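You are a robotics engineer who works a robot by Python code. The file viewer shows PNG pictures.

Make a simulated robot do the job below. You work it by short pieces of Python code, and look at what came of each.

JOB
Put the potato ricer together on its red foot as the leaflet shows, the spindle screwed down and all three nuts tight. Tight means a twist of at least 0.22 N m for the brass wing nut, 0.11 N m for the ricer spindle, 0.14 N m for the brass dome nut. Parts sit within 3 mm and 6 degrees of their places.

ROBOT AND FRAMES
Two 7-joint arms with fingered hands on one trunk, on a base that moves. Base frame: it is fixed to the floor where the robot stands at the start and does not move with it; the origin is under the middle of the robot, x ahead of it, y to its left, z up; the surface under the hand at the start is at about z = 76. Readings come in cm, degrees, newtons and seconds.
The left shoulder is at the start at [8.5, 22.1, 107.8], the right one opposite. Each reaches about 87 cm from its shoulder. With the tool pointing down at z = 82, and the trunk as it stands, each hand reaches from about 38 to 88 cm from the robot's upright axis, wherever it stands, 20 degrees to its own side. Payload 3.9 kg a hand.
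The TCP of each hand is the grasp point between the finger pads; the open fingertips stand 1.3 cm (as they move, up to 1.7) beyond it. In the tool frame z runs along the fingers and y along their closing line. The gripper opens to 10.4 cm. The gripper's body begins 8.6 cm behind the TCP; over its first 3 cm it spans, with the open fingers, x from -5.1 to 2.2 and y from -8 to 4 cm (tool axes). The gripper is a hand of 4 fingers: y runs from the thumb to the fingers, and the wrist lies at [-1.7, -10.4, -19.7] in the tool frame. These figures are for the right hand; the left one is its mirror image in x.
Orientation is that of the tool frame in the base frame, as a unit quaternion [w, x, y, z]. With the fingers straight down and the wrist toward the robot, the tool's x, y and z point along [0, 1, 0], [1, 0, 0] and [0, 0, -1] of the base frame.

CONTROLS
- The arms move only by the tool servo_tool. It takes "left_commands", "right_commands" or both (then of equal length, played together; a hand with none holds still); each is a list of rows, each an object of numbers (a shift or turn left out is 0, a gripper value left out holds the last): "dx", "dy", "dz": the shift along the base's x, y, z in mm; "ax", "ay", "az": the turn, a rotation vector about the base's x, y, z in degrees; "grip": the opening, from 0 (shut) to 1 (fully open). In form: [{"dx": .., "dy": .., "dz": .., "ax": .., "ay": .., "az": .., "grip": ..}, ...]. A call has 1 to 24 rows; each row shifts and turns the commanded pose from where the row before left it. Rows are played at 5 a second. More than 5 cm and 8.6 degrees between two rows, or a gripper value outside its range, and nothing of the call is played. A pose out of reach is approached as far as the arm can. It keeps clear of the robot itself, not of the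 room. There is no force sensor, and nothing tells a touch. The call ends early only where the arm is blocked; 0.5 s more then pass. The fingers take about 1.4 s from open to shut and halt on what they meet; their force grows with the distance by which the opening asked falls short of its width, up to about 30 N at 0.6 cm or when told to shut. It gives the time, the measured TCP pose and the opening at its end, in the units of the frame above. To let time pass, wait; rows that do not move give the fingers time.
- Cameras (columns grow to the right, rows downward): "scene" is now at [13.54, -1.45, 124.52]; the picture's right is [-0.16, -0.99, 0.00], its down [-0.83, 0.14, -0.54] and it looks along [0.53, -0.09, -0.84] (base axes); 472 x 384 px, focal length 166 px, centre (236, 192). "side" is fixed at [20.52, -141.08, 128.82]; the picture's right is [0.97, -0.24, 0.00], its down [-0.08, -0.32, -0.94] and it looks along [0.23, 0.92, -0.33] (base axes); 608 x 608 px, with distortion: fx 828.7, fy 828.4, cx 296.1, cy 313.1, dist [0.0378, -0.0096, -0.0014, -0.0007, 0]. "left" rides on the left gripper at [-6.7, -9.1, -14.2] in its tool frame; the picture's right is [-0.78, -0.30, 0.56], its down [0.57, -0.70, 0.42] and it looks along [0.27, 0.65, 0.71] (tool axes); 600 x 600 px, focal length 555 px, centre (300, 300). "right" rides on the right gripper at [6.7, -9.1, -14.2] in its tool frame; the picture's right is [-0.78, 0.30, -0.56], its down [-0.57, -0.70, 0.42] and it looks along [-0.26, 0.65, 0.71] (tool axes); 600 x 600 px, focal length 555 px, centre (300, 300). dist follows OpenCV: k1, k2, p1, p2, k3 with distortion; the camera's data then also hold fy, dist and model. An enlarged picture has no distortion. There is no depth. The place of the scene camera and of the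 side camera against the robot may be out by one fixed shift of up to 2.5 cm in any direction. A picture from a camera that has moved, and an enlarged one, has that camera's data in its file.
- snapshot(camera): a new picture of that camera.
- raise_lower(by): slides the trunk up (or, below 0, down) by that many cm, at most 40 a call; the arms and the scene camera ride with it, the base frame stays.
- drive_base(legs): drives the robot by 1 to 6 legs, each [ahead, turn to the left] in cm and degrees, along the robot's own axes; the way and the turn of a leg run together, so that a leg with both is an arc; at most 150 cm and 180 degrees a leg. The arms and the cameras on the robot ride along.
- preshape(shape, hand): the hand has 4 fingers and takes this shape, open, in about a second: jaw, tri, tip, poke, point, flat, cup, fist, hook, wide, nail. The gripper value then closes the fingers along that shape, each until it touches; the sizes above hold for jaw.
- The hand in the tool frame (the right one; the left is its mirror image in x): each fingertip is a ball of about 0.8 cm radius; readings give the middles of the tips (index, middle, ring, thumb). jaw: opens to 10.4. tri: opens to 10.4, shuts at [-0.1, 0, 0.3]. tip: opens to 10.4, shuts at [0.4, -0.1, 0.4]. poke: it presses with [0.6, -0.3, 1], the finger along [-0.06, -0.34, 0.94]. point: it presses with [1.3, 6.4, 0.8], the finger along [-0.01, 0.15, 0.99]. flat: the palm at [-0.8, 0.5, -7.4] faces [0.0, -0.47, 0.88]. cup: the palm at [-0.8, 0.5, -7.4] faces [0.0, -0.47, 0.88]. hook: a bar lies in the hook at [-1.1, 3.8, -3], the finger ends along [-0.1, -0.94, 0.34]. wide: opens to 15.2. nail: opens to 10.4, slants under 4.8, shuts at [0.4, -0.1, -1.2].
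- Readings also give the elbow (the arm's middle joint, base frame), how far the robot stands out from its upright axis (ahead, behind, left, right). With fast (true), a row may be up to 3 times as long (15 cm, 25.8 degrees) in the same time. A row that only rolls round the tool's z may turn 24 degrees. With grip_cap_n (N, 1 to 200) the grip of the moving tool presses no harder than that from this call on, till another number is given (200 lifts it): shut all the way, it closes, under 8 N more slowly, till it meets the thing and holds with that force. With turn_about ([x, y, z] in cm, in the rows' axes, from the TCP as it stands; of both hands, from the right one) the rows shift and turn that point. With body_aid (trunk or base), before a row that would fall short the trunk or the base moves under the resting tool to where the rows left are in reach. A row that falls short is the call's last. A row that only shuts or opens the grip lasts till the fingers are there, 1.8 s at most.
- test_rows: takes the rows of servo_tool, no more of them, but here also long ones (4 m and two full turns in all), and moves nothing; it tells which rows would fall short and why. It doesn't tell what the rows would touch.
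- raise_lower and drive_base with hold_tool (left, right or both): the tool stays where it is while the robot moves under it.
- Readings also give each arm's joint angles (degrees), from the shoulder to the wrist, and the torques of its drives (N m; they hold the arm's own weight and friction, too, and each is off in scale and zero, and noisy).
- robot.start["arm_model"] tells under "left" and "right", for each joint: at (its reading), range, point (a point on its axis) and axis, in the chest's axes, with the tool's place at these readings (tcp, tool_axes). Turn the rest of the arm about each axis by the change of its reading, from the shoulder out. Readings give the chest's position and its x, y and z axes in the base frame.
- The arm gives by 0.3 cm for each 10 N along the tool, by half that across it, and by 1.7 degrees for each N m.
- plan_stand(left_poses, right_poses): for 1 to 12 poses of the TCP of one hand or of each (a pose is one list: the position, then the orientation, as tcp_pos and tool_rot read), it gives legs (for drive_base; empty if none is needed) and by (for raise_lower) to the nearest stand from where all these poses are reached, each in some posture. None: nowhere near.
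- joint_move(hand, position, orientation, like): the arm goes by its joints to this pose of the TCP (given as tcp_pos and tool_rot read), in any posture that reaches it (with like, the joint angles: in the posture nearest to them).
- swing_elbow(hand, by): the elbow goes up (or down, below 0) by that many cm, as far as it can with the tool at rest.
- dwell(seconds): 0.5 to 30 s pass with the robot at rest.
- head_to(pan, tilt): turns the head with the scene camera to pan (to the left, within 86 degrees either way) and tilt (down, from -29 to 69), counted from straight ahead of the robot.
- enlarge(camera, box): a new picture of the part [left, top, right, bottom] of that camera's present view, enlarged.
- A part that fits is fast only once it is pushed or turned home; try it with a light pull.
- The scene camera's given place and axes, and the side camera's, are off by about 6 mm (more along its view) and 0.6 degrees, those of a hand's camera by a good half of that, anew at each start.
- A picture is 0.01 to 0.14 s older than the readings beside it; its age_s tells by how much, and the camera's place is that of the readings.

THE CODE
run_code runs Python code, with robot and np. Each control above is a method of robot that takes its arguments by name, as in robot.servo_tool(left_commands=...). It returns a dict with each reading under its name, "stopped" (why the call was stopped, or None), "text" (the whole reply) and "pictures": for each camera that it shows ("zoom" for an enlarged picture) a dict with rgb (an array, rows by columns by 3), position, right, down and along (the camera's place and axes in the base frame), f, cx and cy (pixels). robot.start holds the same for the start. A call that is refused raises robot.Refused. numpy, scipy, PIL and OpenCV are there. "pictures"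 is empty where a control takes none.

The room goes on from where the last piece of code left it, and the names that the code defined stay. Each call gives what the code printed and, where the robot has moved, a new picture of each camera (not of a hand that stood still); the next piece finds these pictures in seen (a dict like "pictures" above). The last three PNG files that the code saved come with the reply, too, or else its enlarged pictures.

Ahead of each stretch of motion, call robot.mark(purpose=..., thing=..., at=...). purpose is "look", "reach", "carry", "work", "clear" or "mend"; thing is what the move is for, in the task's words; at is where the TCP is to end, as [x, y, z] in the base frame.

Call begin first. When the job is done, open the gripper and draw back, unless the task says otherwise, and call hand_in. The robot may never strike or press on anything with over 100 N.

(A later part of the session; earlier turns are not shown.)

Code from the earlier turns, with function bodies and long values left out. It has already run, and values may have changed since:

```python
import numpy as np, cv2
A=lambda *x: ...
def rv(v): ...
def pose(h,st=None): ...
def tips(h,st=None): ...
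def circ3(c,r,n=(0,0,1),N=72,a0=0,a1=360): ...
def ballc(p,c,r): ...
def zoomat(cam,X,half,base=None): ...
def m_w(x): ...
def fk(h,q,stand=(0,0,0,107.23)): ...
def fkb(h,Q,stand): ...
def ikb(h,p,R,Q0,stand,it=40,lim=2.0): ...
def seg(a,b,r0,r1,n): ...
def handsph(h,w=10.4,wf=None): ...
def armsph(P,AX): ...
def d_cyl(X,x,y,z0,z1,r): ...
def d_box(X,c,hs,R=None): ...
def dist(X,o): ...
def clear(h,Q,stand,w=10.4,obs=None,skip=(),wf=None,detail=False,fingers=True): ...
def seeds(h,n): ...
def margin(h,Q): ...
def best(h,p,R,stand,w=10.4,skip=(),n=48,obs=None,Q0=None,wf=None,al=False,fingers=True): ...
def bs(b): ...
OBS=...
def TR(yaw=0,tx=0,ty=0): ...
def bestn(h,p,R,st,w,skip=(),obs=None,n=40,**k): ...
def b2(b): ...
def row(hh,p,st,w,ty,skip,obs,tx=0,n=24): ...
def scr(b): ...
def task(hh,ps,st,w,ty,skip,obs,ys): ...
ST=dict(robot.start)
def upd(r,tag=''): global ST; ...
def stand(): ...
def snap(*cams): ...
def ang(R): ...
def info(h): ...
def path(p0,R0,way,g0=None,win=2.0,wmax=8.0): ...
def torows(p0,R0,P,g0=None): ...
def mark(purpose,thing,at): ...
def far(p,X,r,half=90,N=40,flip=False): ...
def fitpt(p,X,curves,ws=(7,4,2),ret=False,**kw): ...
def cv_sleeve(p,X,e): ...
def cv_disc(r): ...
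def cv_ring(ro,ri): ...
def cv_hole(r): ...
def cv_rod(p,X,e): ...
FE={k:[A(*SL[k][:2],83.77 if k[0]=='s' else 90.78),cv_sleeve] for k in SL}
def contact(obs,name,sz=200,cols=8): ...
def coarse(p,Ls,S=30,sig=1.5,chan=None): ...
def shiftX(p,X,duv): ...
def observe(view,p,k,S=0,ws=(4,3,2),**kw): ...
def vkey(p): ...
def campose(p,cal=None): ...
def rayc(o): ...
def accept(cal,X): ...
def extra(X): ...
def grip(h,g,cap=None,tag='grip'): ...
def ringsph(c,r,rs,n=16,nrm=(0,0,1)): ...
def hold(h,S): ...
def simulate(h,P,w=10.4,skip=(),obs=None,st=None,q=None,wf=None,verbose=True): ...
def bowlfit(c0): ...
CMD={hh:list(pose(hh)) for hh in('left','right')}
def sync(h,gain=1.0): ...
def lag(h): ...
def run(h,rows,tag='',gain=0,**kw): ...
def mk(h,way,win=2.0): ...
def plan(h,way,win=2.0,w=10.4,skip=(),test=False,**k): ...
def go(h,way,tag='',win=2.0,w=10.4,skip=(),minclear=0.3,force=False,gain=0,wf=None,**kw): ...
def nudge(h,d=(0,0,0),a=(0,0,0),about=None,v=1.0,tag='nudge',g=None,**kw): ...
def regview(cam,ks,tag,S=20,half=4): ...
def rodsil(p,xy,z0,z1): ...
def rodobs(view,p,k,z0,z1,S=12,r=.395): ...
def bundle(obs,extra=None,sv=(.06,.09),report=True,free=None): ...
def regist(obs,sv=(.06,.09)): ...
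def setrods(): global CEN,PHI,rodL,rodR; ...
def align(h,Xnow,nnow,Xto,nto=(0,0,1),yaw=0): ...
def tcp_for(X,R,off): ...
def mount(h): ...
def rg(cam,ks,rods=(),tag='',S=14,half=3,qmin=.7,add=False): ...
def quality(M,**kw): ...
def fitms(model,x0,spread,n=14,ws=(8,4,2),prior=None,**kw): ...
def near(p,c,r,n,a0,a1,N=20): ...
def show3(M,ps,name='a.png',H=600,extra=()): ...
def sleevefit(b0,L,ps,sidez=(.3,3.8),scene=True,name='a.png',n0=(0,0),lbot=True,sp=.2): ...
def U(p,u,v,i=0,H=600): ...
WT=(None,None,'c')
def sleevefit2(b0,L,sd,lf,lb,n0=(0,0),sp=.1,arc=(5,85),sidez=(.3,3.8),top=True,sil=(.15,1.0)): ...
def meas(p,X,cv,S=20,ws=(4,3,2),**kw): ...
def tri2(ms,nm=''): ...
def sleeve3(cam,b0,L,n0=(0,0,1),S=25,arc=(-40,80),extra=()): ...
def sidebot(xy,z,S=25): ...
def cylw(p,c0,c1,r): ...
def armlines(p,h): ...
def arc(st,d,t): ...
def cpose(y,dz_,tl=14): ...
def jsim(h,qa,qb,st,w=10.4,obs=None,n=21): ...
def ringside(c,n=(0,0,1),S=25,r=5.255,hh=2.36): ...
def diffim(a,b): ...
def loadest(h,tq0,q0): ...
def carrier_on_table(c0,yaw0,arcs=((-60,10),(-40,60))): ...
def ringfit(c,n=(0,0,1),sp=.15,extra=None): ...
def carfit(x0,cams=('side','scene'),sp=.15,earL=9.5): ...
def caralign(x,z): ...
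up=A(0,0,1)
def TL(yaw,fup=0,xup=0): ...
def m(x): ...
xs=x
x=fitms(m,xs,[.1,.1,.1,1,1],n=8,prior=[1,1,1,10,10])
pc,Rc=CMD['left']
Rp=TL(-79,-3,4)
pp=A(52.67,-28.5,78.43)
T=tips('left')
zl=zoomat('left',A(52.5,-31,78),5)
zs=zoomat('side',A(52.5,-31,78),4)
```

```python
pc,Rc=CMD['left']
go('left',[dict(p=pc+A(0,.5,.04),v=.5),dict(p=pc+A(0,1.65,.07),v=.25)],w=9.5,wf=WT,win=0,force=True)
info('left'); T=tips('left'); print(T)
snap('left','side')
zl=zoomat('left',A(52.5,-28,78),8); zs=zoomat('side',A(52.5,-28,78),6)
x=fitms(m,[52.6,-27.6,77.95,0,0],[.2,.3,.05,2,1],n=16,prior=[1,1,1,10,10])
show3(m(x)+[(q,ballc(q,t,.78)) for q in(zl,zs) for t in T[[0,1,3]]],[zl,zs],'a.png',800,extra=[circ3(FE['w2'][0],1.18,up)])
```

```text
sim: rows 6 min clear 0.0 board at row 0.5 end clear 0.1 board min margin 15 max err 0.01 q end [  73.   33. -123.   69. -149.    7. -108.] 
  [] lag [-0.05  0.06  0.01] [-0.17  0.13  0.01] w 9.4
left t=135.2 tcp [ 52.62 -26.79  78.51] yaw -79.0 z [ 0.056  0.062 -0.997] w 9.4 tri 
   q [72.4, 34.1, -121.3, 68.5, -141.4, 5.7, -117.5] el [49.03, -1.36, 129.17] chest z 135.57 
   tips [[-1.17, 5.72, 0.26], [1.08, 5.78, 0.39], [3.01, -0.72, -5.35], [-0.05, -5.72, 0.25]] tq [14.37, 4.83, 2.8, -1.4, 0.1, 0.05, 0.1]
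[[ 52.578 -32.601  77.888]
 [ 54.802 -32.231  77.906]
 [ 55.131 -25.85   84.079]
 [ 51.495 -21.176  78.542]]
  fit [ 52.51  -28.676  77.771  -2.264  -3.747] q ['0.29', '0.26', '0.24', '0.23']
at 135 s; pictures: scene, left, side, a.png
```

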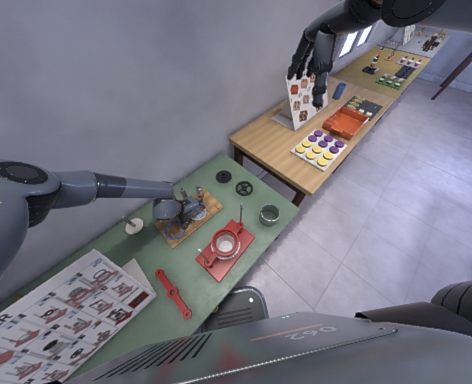

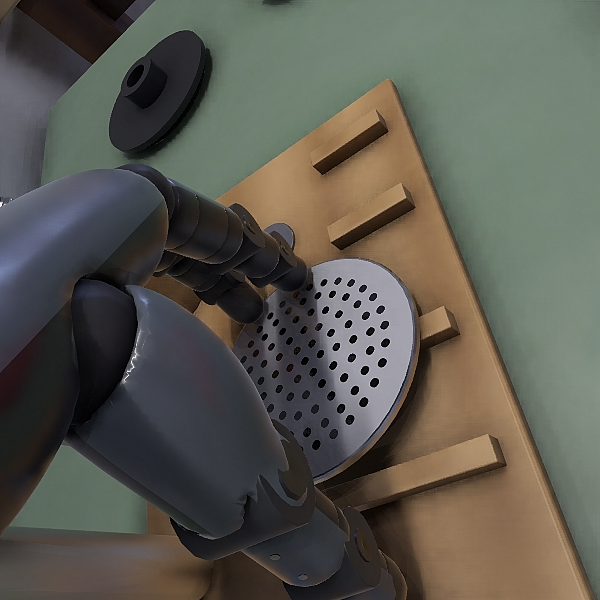

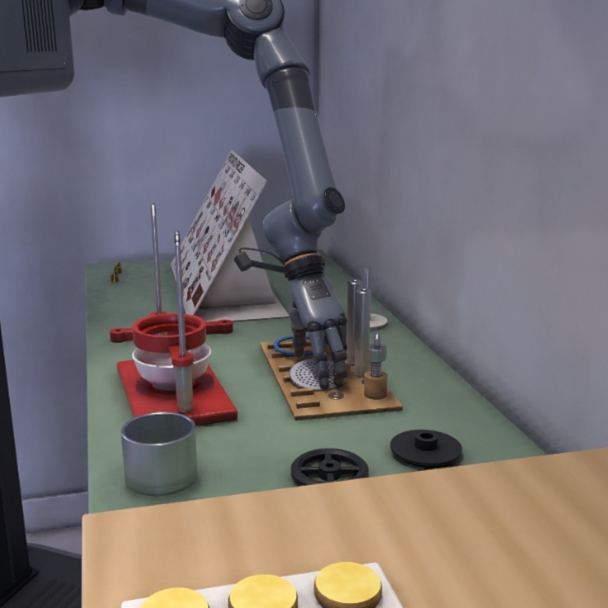

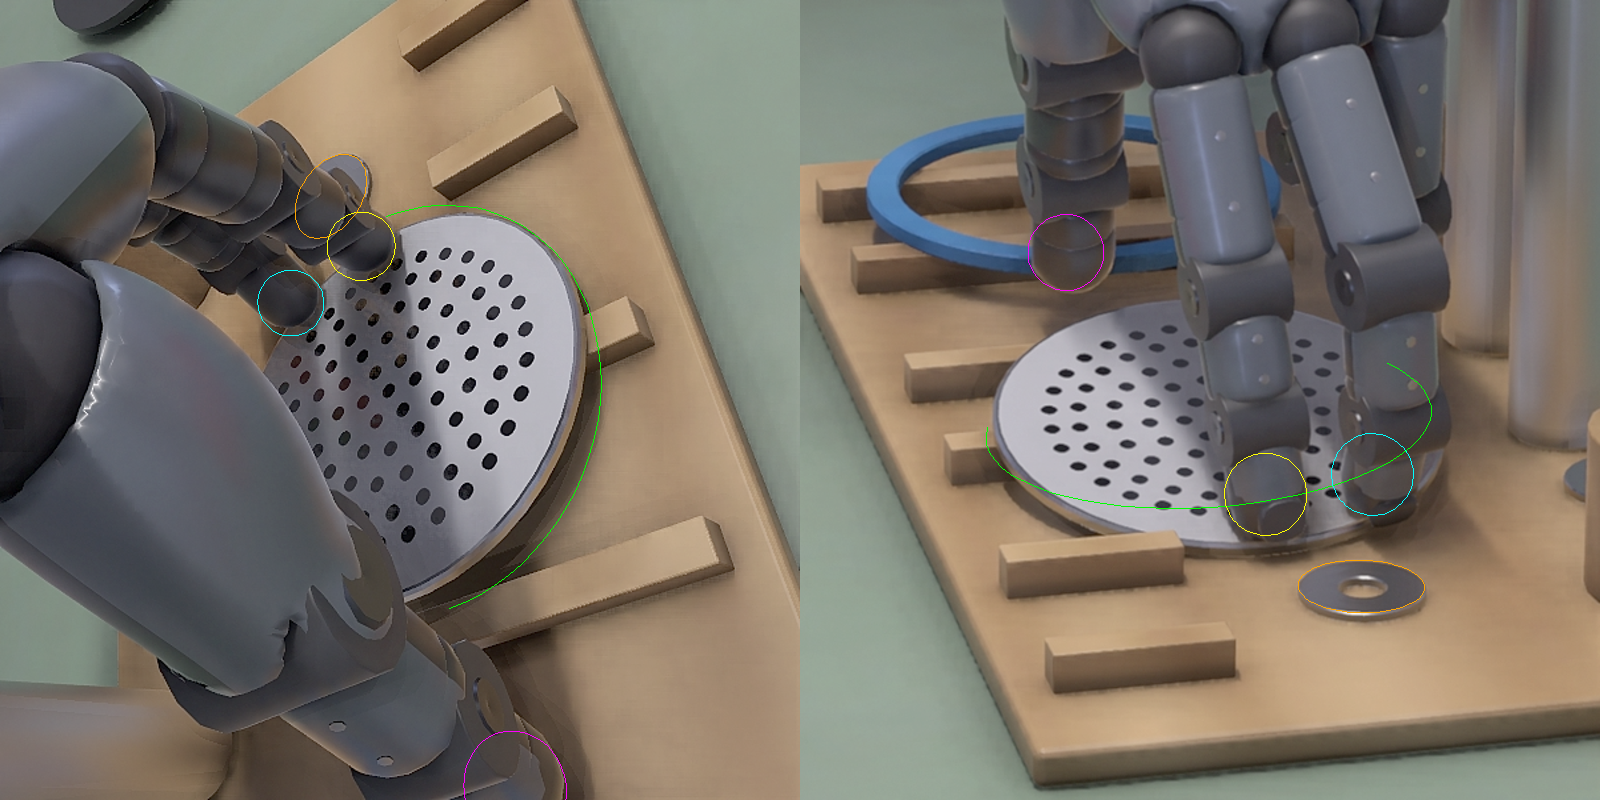

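```python
def m(x):
    nn=rv(A(x[3],x[4],0))@up; cc=A(*x[:3]); r=4.31
    return [(zs,circ3(cc,r,nn,N=40,a0=-260,a1=-110)) ,(zl,circ3(cc,r,nn,N=40,a0=110,a1=240))]
x=fitms(m,[52.6,-28.8,78.0,11,0],[.1,.1,.05,1,1],n=16,prior=[1,1,1,10,10]); xs=x
show3(m(x),[zl,zs],'a.png',800)
Cs=A(*x[:3])
OBS['sieve']=('c',Cs[0],Cs[1],76.9,77.3,4.4)
T=tips('left'); p0,R0=pose('left'); Tt=(T-p0)@R0
for yaw in(-60,-55,-50,-45,-40):
  for xup in (0,4):
    Rp=TL(yaw,-4,xup); mid=(Tt[0]+Tt[1])/2
    u=A(np.cos(np.radians(yaw)),np.sin(np.radians(yaw)),0)
    pp=tcp_for(A(Cs[0],Cs[1],77.7)+u*5.3,Rp,mid)
    Q=ikb('left',pp,Rp,A(ST['left_joint angles']),stand())[0]
    print(yaw,xup,pp,clear('left',Q,stand(),9.5,None,('sieve','board'),WT),(pp+Tt[[0,1,3]]@Rp.T).round(2).tolist(),margin('left',Q))
```

```text
fit [ 52.655 -28.87   77.929  10.03   -0.422] q ['0.81', '0.81', '0.81', '0.81']
-60 0 [ 52.487 -28.49   78.425] (array([0.107]), ['rA']) [[54.32, -34.0, 77.77], [56.29, -32.92, 77.63], [49.58, -23.56, 78.57]] [26.52]
-60 4 [ 52.467 -28.501  78.428] (array([0.11]), ['rA']) [[54.31, -34.0, 77.69], [56.3, -32.92, 77.71], [49.58, -23.56, 78.57]] [21.82]
-55 0 [ 52.455 -28.506  78.425] (array([0.107]), ['rA']) [[54.76, -33.84, 77.77], [56.63, -32.59, 77.63], [49.13, -23.85, 78.57]] [23.246]
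-55 4 [ 52.436 -28.519  78.428] (array([0.11]), ['rA']) [[54.75, -33.83, 77.69], [56.64, -32.59, 77.71], [49.13, -23.85, 78.57]] [19.91]
-50 0 [ 52.424 -28.525  78.425] (array([0.109]), ['l2']) [[55.18, -33.63, 77.77], [56.94, -32.23, 77.63], [48.71, -24.17, 78.57]] [20.613]
-50 4 [ 52.406 -28.539  78.428] (array([0.119]), ['rA']) [[55.18, -33.63, 77.69], [56.94, -32.23, 77.71], [48.7, -24.18, 78.57]] [18.578]
-45 0 [ 52.394 -28.546  78.425] (array([0.134]), ['l2']) [[55.59, -33.4, 77.77], [57.22, -31.84, 77.63], [48.31, -24.53, 78.57]] [18.679]
-45 4 [ 52.378 -28.562  78.428] (array([0.229]), ['rA']) [[55.58, -33.39, 77.69], [57.22, -31.84, 77.71], [48.31, -24.54, 78.57]] [17.658]
-40 0 [ 52.367 -28.57   78.425] (array([0.254]), ['l2']) [[55.97, -33.12, 77.77], [57.46, -31.43, 77.63], [47.95, -24.93, 78.57]] [17.275]
-40 4 [ 52.353 -28.588  78.428] (array([0.454]), ['rA']) [[55.97, -33.12, 77.69], [57.46, -31.43, 77.71], [47.95, -24.93, 78.57]] [17.043]
at 135 s; pictures: a.png
```

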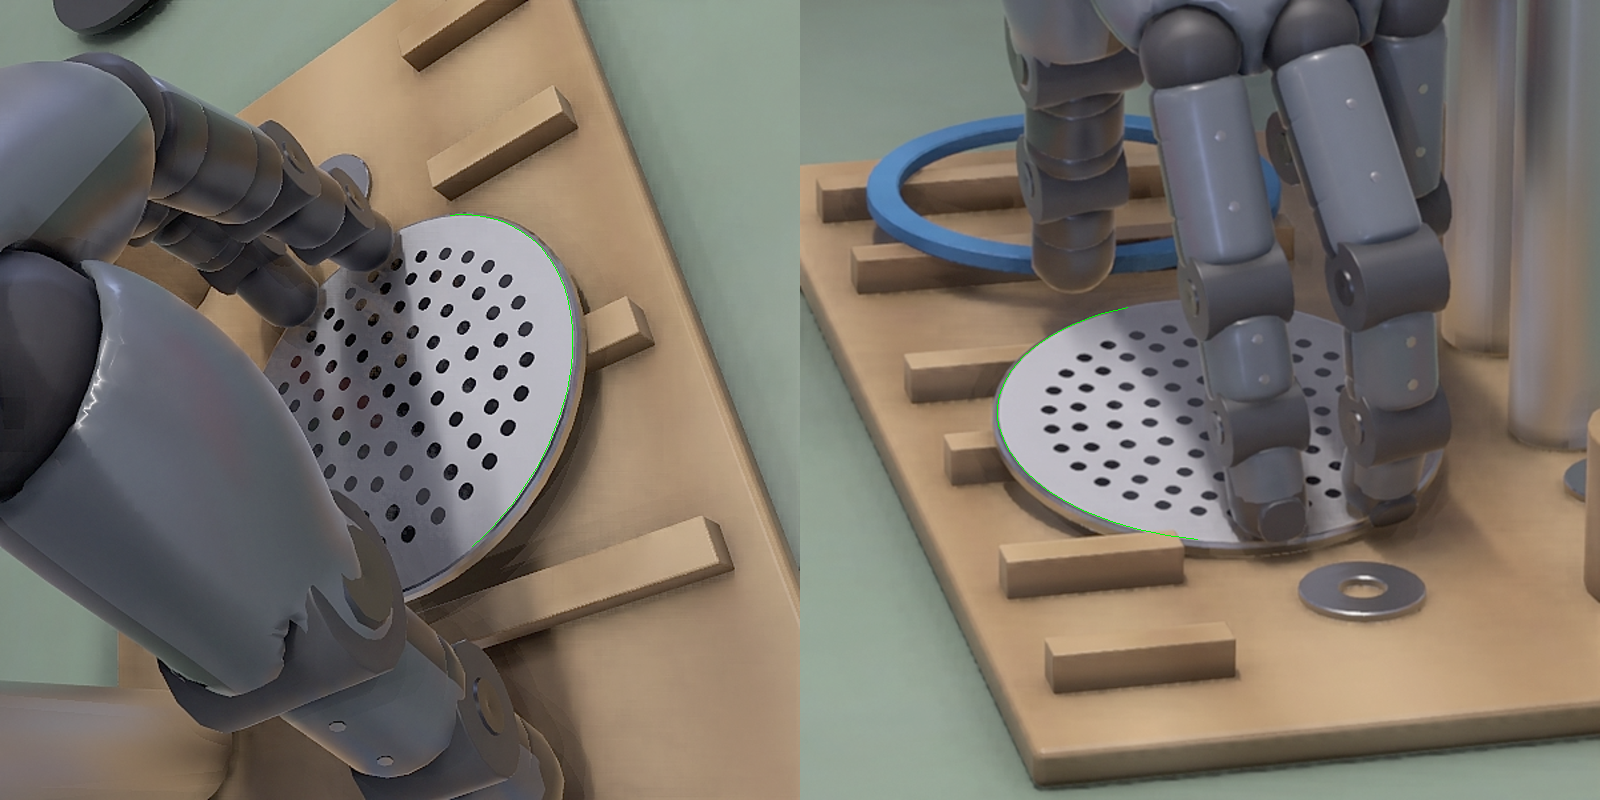

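```python
yaw=-36; Rp=TL(yaw,-1,3); mid=A(-.05,5.72,.36)
u=A(np.cos(np.radians(yaw)),np.sin(np.radians(yaw)),0)
pp=tcp_for(A(Cs[0],Cs[1],77.72)+u*5.35,Rp,mid); print(pp)
pc,Rc=CMD['left']
way=[dict(p=pc+A(0,-.3,1.2),v=1.2),dict(p=pp+A(0,0,2.0),R=Rp),dict(p=pp+A(0,0,.5),v=.8),dict(p=pp,v=.25)]
rows,out=plan('left',way,w=9.5,wf=WT,win=0,skip=('sieve','board'))
print(out[1].round(1),out[2])
```

```text
[ 52.38  -28.632  78.182]
sim: rows 11 min clear 0.4 l2 at row 5.0 end clear 0.5 rA min margin 9 max err 0.01 q end [  57.   34.  -95.   72. -155.   45.  -91.] 
[0.8 1.3 1.1 0.9 0.8 0.6 0.5 0.5 0.4 0.4 0.4 0.5 0.6 0.7 0.7 0.7 0.7 0.7 0.6 0.6 0.5 0.5] ['seal', 'l2', 'l2', 'l2', 'l2', 'l2', 'l2', 'l2', 'l2', 'l2', 'l2', 'l2', 'l2', 'l2', 'l2', 'l2', 'l2', 'rA', 'rA', 'rA', 'rA', 'rA']
at 135 s; pictures: none, as the robot has not moved
```

```python
Rp=TL(yaw,-1,4); pp=tcp_for(A(Cs[0],Cs[1],77.72)+u*5.35,Rp,mid)
way=[dict(p=pc+A(-.1,-.3,1.2),v=1.2),dict(p=pp+A(0,0,2.0),R=Rp),dict(p=pp+A(0,0,.5),v=.8),dict(p=pp,v=.25)]
go('left',way,w=9.5,wf=WT,win=0,skip=('sieve','board'))
info('left'); T=tips('left'); print(T)
snap('left','side')
zl=zoomat('left',A(54,-30,78),7); zs=zoomat('side',A(54,-30,78),5)
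show3([(q,ballc(q,t,.78)) for q in(zl,zs) for t in T[[0,1,3]]]+m(xs),[zl,zs],'a.png',800,extra=[circ3(FE['w2'][0],1.18,up)])
```

```text
sim: rows 11 min clear 0.5 rA at row 11.0 end clear 0.5 rA min margin 9 max err 0.01 q end [  57.   33.  -95.   72. -155.   46.  -92.] 
  [] lag [-0.15 -0.03 -0.01] [-0.18 -0.08  0.19] w 9.29
left t=137.8 tcp [ 52.23 -28.67  78.17] yaw -35.8 z [ 0.028  0.064 -0.998] w 9.29 tri 
   q [55.9, 33.5, -93.6, 72.3, -156.2, 45.9, -92.2] el [46.91, 1.57, 122.64] chest z 135.69 
   tips [[-1.16, 5.61, 0.36], [1.11, 5.74, 0.37], [3.01, -0.72, -5.35], [-0.05, -5.72, 0.25]] tq [14.97, 2.9, 5.14, 1.04, -0.01, -0.13, 0.13]
[[ 56.111 -32.867  77.65 ]
 [ 57.543 -31.108  77.793]
 [ 53.256 -26.156  83.722]
 [ 47.57  -25.348  78.001]]
at 138 s; pictures: scene, left, side, a.png
```

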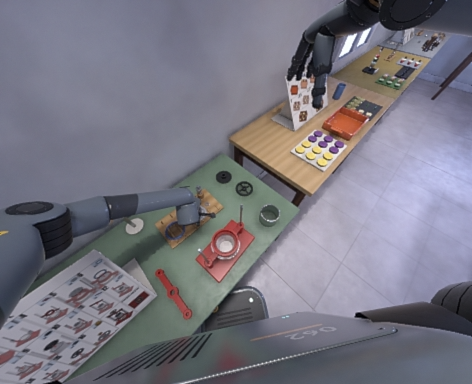

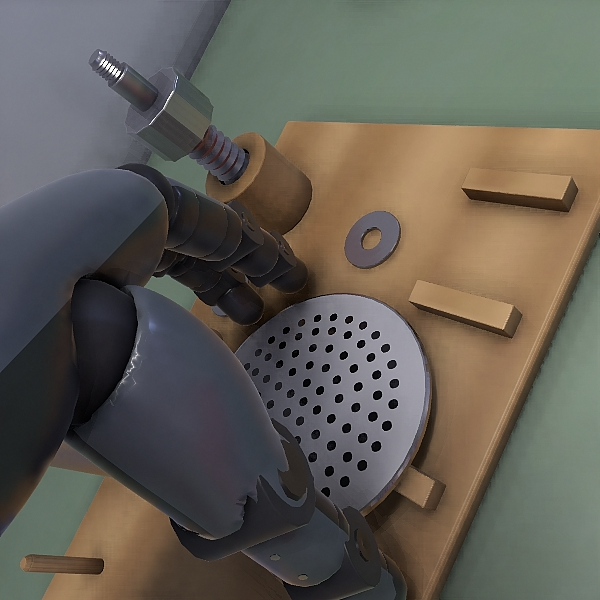

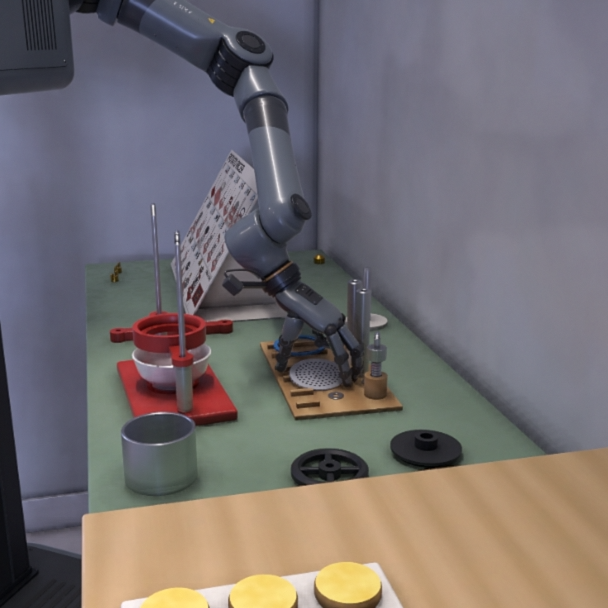

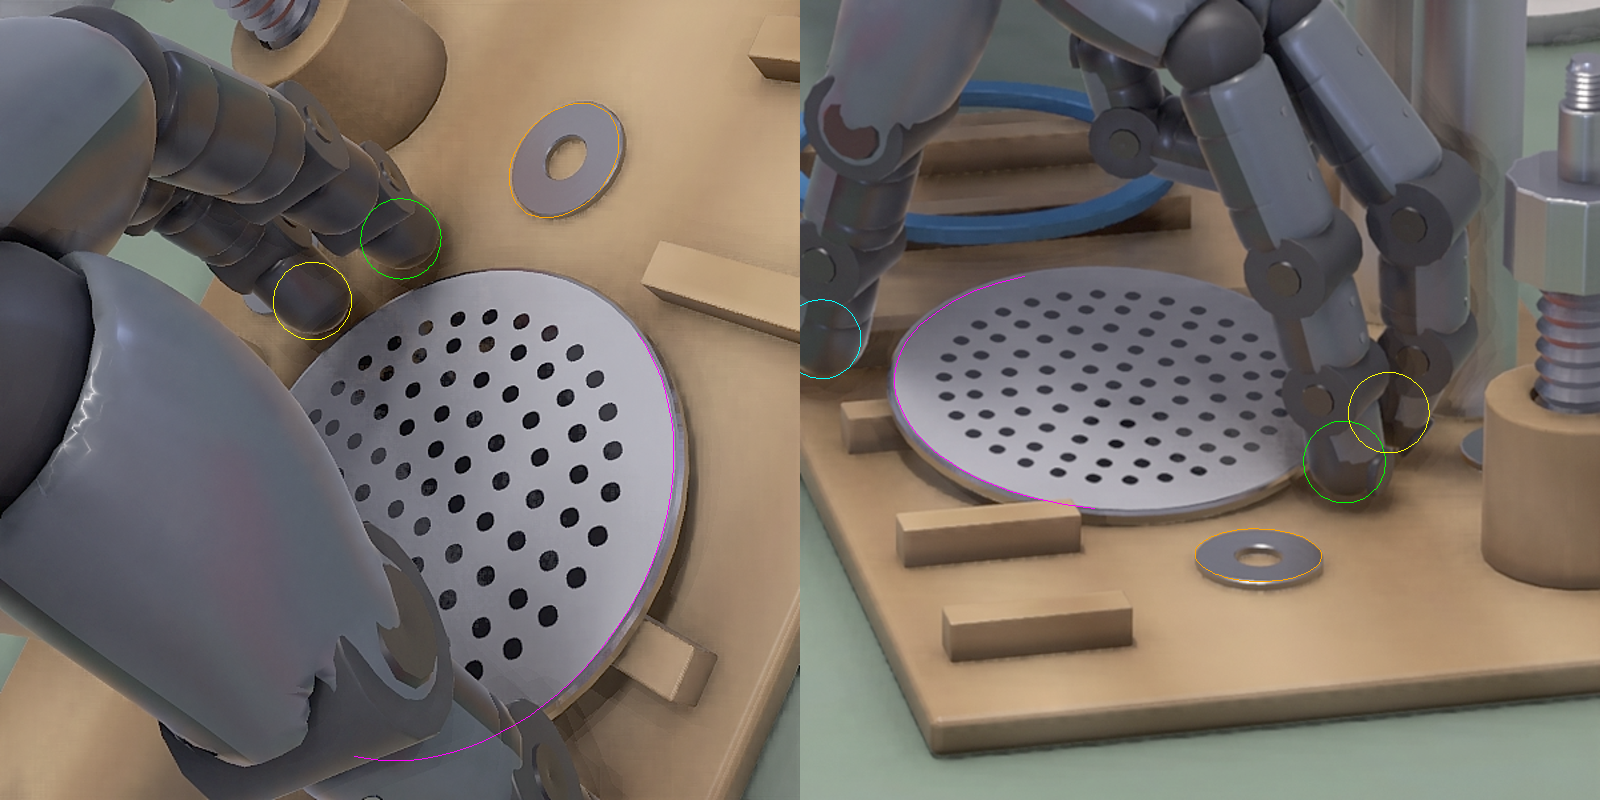

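```python
pc,Rc=CMD['left']
go('left',[dict(p=pc+A(-.15,.15,-.05),v=.3),dict(p=pc+A(-1.9,1.3,-.05),v=.3)],w=9.5,wf=WT,win=0,force=True)
info('left'); T=tips('left'); print(T)
snap('left','side')
zl=zoomat('left',A(51,-28,78),8); zs=zoomat('side',A(51,-28,78),6)
x=fitms(m,[50.9,-27.8,77.95,0,0],[.2,.2,.05,2,1],n=16,prior=[1,1,1,10,10])
show3(m(x)+[(q,ballc(q,t,.78)) for q in(zl,zs) for t in T[[0,1,3]]],[zl,zs],'a.png',800,extra=[circ3(FE['w2'][0],1.18,up)])
```

```text
sim: rows 8 min clear -0.6 sieve at row 3.5 end clear -0.6 sieve min margin 5 max err 0.00 q end [  55.   35.  -94.   77. -159.   49.  -89.] 
  [] lag [-0.05 -0.   -0.04] [-0.18 -0.08  0.19] w 9.94
left t=139.8 tcp [ 50.43 -27.34  78.09] yaw -35.8 z [ 0.028  0.064 -0.998] w 9.94 tri 
   q [54.9, 35.3, -94.1, 77.5, -159.2, 48.7, -89.0] el [47.01, 2.64, 122.53] chest z 135.69 
   tips [[-1.16, 5.61, 0.4], [1.11, 5.74, 0.37], [3.01, -0.72, -5.35], [0.07, -5.75, 0.18]] tq [14.0, 2.46, 4.62, 1.2, 0.12, -0.07, 0.08]
[[ 54.312 -31.535  77.53 ]
 [ 55.743 -29.778  77.713]
 [ 51.456 -24.826  83.642]
 [ 45.814 -23.907  77.999]]
  fit [ 50.818 -27.88   78.245  -0.969  -1.936] q ['0.54', '0.54', '0.54', '0.54']
at 140 s; pictures: scene, left, side, a.png
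```

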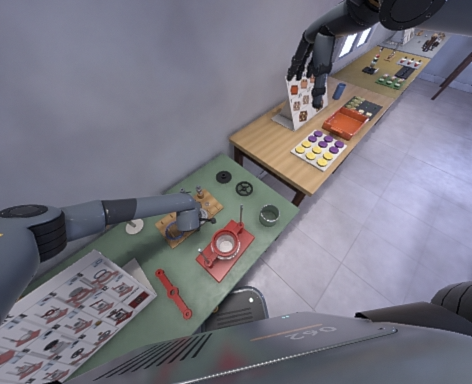

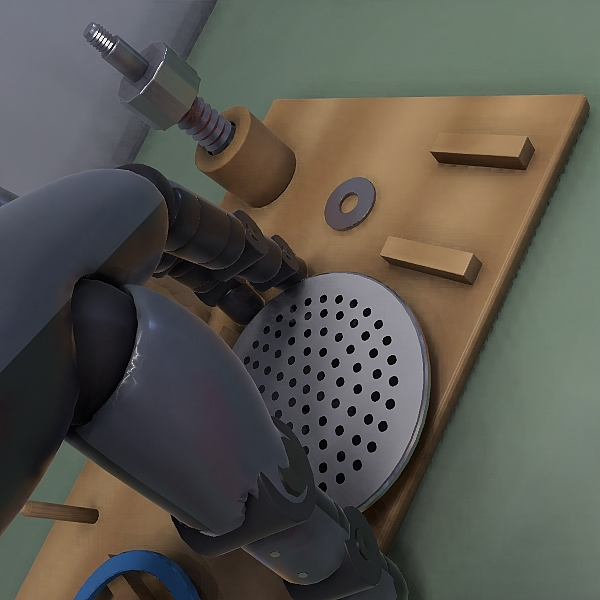

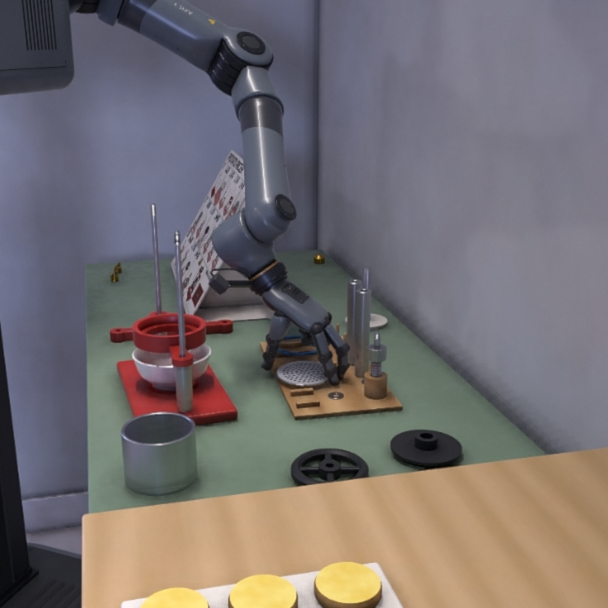

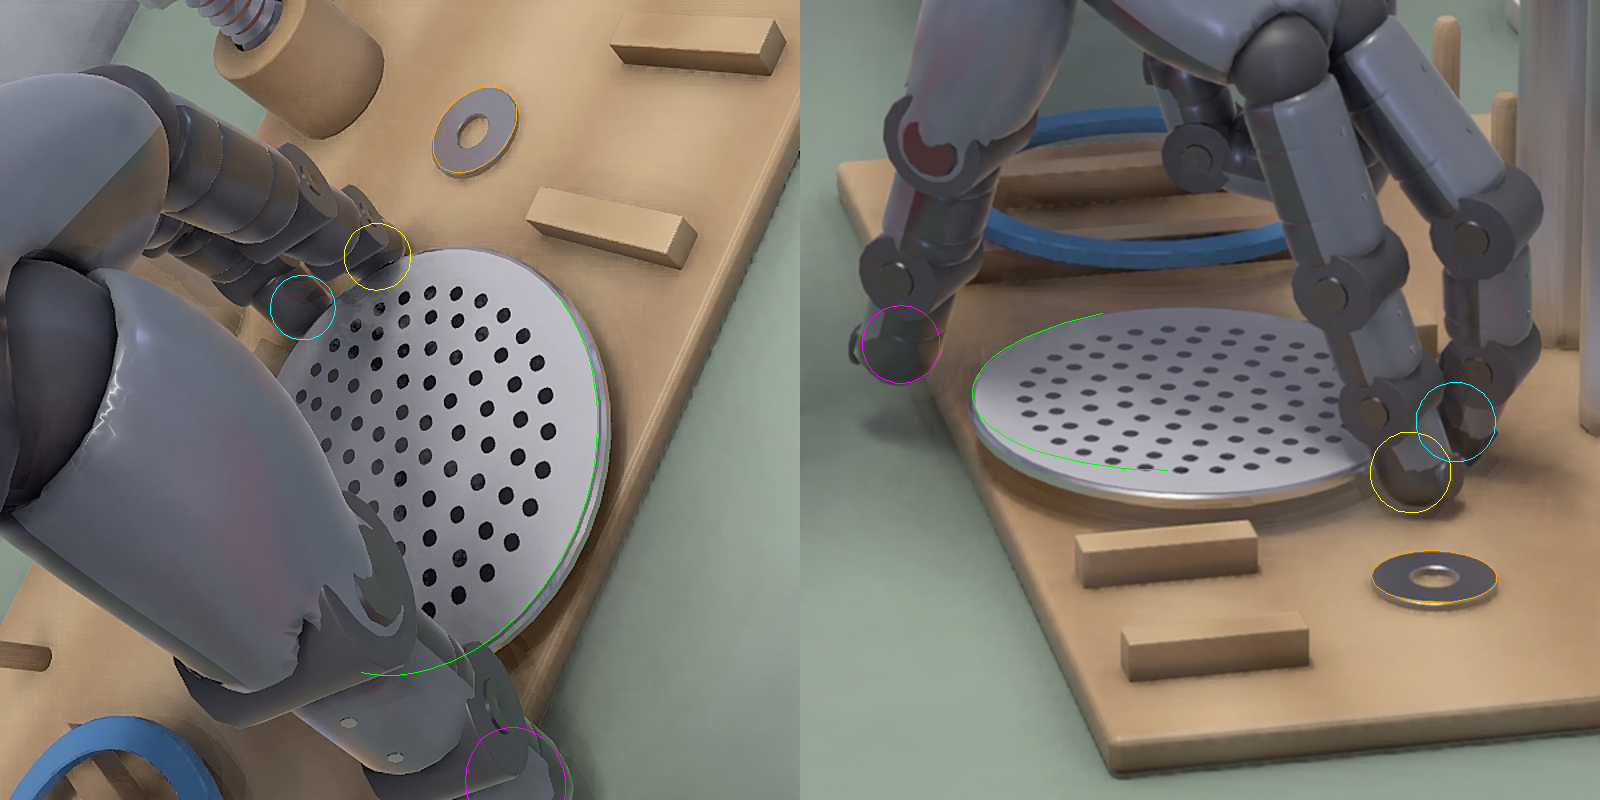

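```python
def m(x):
    nn=rv(A(x[3],x[4],0))@up; cc=A(*x[:3]); r=4.31
    return [(zs,circ3(cc,r,nn,N=60,a0=-300,a1=-75)) ,(zl,circ3(cc,r,nn,N=40,a0=130,a1=280))]
x=fitms(m,[50.9,-27.85,77.98,2,0],[.1,.1,.05,2,1],n=30,prior=[1,1,1,10,10])
show3(m(x),[zl,zs],'a.png',800)
```

```text
fit [ 51.015 -27.902  77.707  -1.429   0.542] q ['0.63', '0.62', '0.62', '0.62']
at 140 s; pictures: a.png
```

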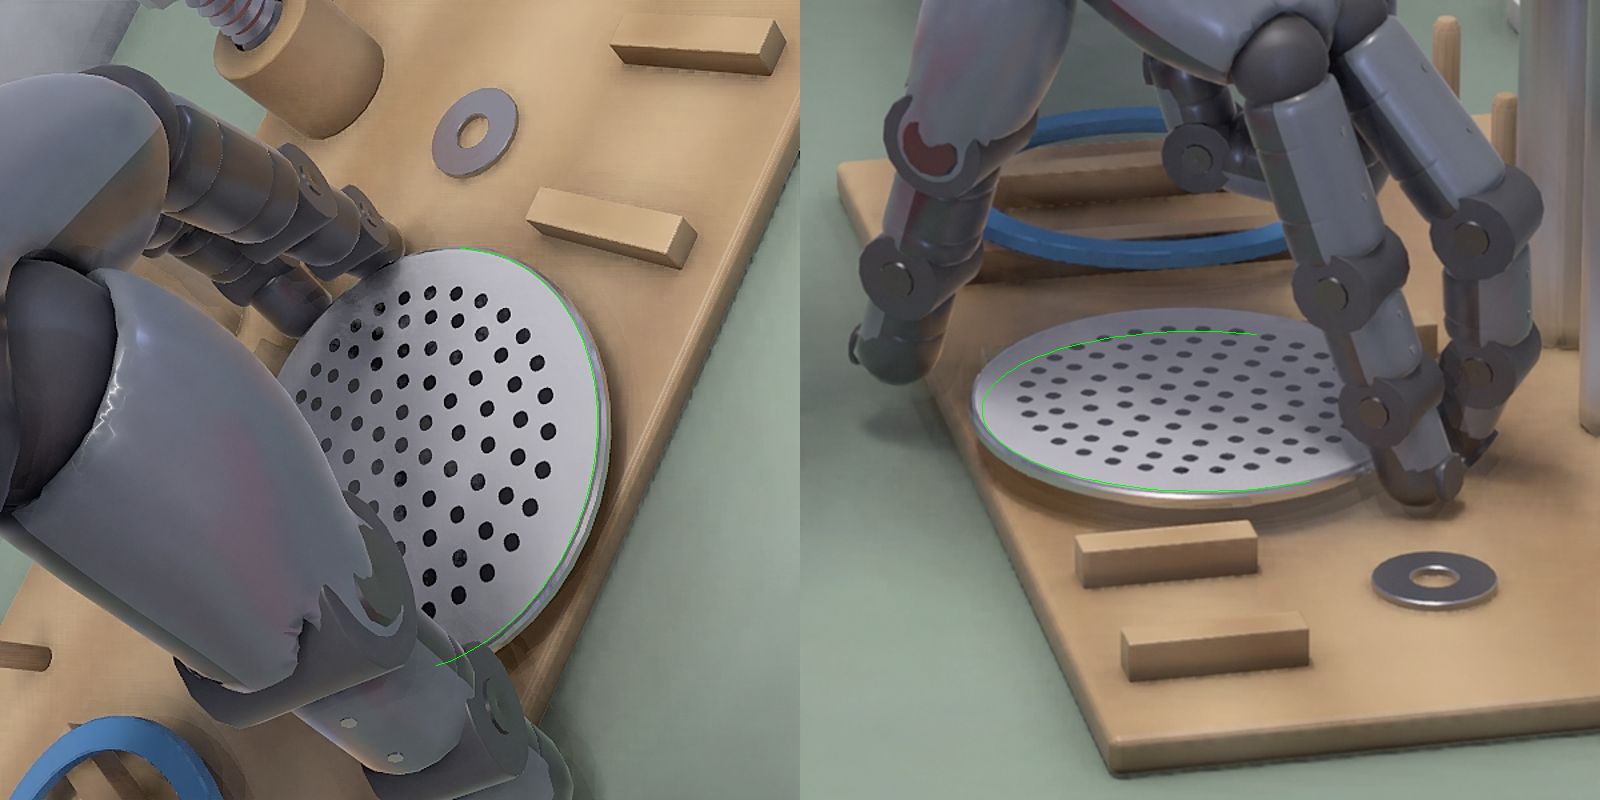

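```python
def m2(y):
    return m([y[0],y[1],77.955+(y[1]+28.36)*np.tan(np.radians(y[2])),y[2],y[3]])
y=fitms(m2,[50.92,-27.9,1.5,0],[.08,.1,1.5,.3],n=30,prior=[1,1,10,1])
show3(m2(y),[zl,zs],'a.png',800)
```

```text
fit [ 50.848 -27.881   2.258   0.095] q ['0.58', '0.58', '0.58', '0.58']
at 140 s; pictures: a.png
```

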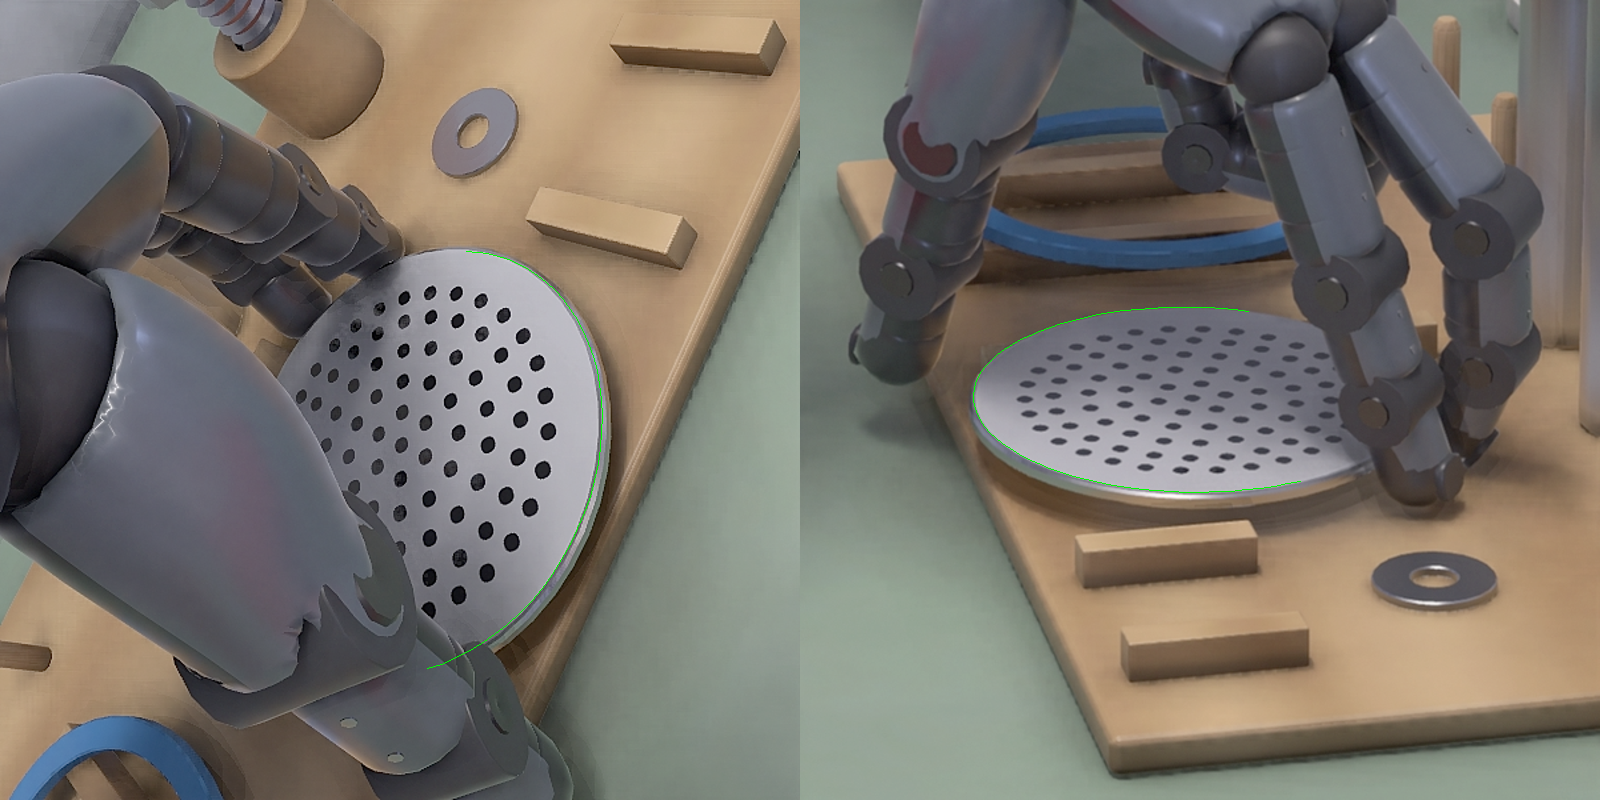

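```python
mark('reach','sieve disc',[50.9,-27.9,78.2])
Rg=TL(-36,.6,2.5)
go('left',[dict(p=A(50.93,-27.88,78.19),R=Rg,v=.35)],w=9.5,wf=WT,win=0,force=True)
info('left'); print(tips('left'))
snap('left','side')
T=tips('left')
zl=zoomat('left',A(51,-28,78),8); zs=zoomat('side',A(51,-28,78),6)
y=fitms(m2,[50.9,-27.88,0,0],[.05,.05,.5,.3],n=12,prior=[1,1,10,1])
show3(m2(y)+[(q,ballc(q,t,.78)) for q in(zl,zs) for t in T[[0,1,3]]],[zl,zs],'a.png',800)
```

```text
sim: rows 3 min clear -0.5 sieve at row 0.5 end clear -0.4 sieve min margin 3 max err 0.00 q end [  54.   35.  -94.   77. -161.   48.  -87.] 
  [] lag [-0.07 -0.04 -0.18] [0.08 0.02 0.25] w 9.82
left t=140.8 tcp [ 50.86 -27.92  78.01] yaw -35.8 z [ 0.034  0.031 -0.999] w 9.82 tri 
   q [54.6, 35.3, -93.7, 77.0, -160.9, 47.6, -87.6] el [47.1, 2.77, 122.34] chest z 135.69 
   tips [[-1.19, 5.61, 0.28], [1.11, 5.74, 0.37], [3.01, -0.72, -5.35], [0.07, -5.75, 0.18]] tq [14.66, 2.82, 5.0, 1.59, -0.06, 0.02, 0.13]
[[ 54.728 -32.154  77.73 ]
 [ 56.178 -30.362  77.744]
 [ 51.852 -25.223  83.482]
 [ 46.241 -24.498  77.779]]
  fit [ 50.8   -28.014   0.879   0.132] q ['0.50', '0.50', '0.50', '0.50']
at 141 s; pictures: scene, left, side, a.png
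```

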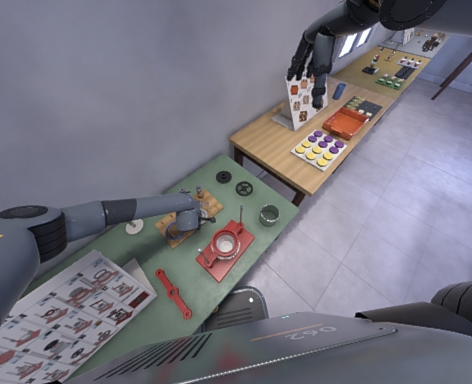

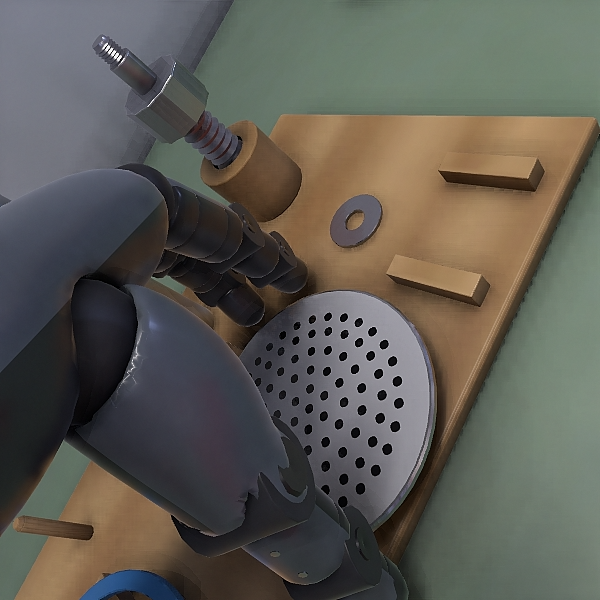

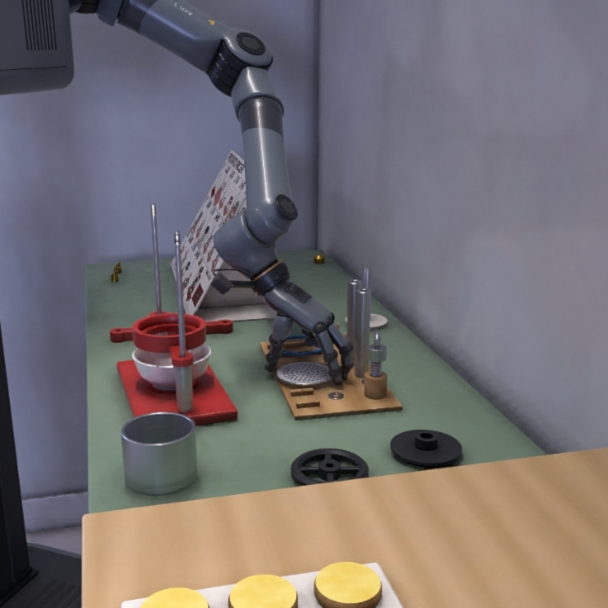

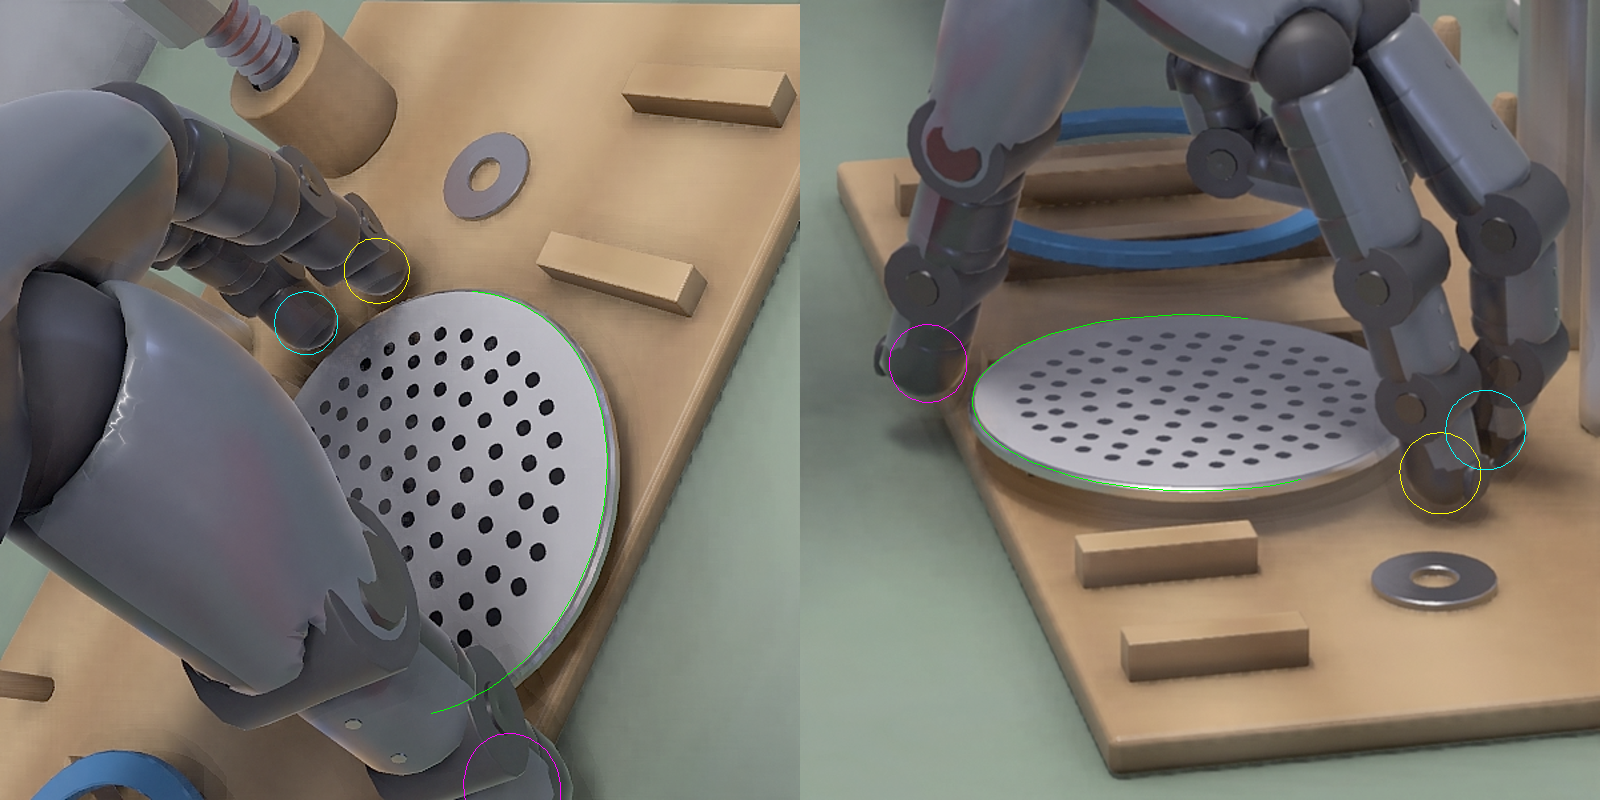

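```python
nudge('left',(0,0,.13))
grip('left',0,cap=15)
info('left'); T=tips('left'); print(T, np.linalg.norm((T-A(50.85,-27.9,0))[:,:2],axis=1))
snap('left','side')
zl=zoomat('left',A(51,-28,78),8); zs=zoomat('side',A(51,-28,78),6)
y=fitms(m2,[50.9,-27.88,0,0],[.05,.05,.5,.3],n=12,prior=[1,1,10,1])
show3(m2(y)+[(q,ballc(q,t,.78)) for q in(zl,zs) for t in T[[0,1,3]]],[zl,zs],'a.png',800)
```

```text
[nudge] lag [-0.03  0.02 -0.09] [0.08 0.02 0.25] w 9.82
  [grip] lag [ 0.    0.02 -0.09] [0.08 0.02 0.25] w 8.49
left t=142.5 tcp [ 50.93 -27.86  78.23] yaw -35.8 z [ 0.034  0.031 -0.999] w 8.49 tri 
   q [54.7, 35.4, -93.7, 77.2, -160.8, 47.7, -87.7] el [47.1, 2.77, 122.34] chest z 135.69 
   tips [[-1.05, 4.92, 0.33], [1.02, 4.52, 0.44], [3.01, -0.72, -5.35], [0.02, -5.62, 0.23]] tq [14.28, 3.01, 5.07, 2.36, -0.01, -0.01, 0.18]
[[ 54.321 -31.576  77.9  ]
 [ 55.208 -29.66   77.878]
 [ 51.922 -25.163  83.702]
 [ 46.389 -24.553  77.948]] [5.056 4.7   2.94  5.577]
  fit [ 50.768 -27.774   0.505   1.291] q ['0.42', '0.42', '0.42', '0.42']
at 142 s; pictures: scene, left, side, a.png
```

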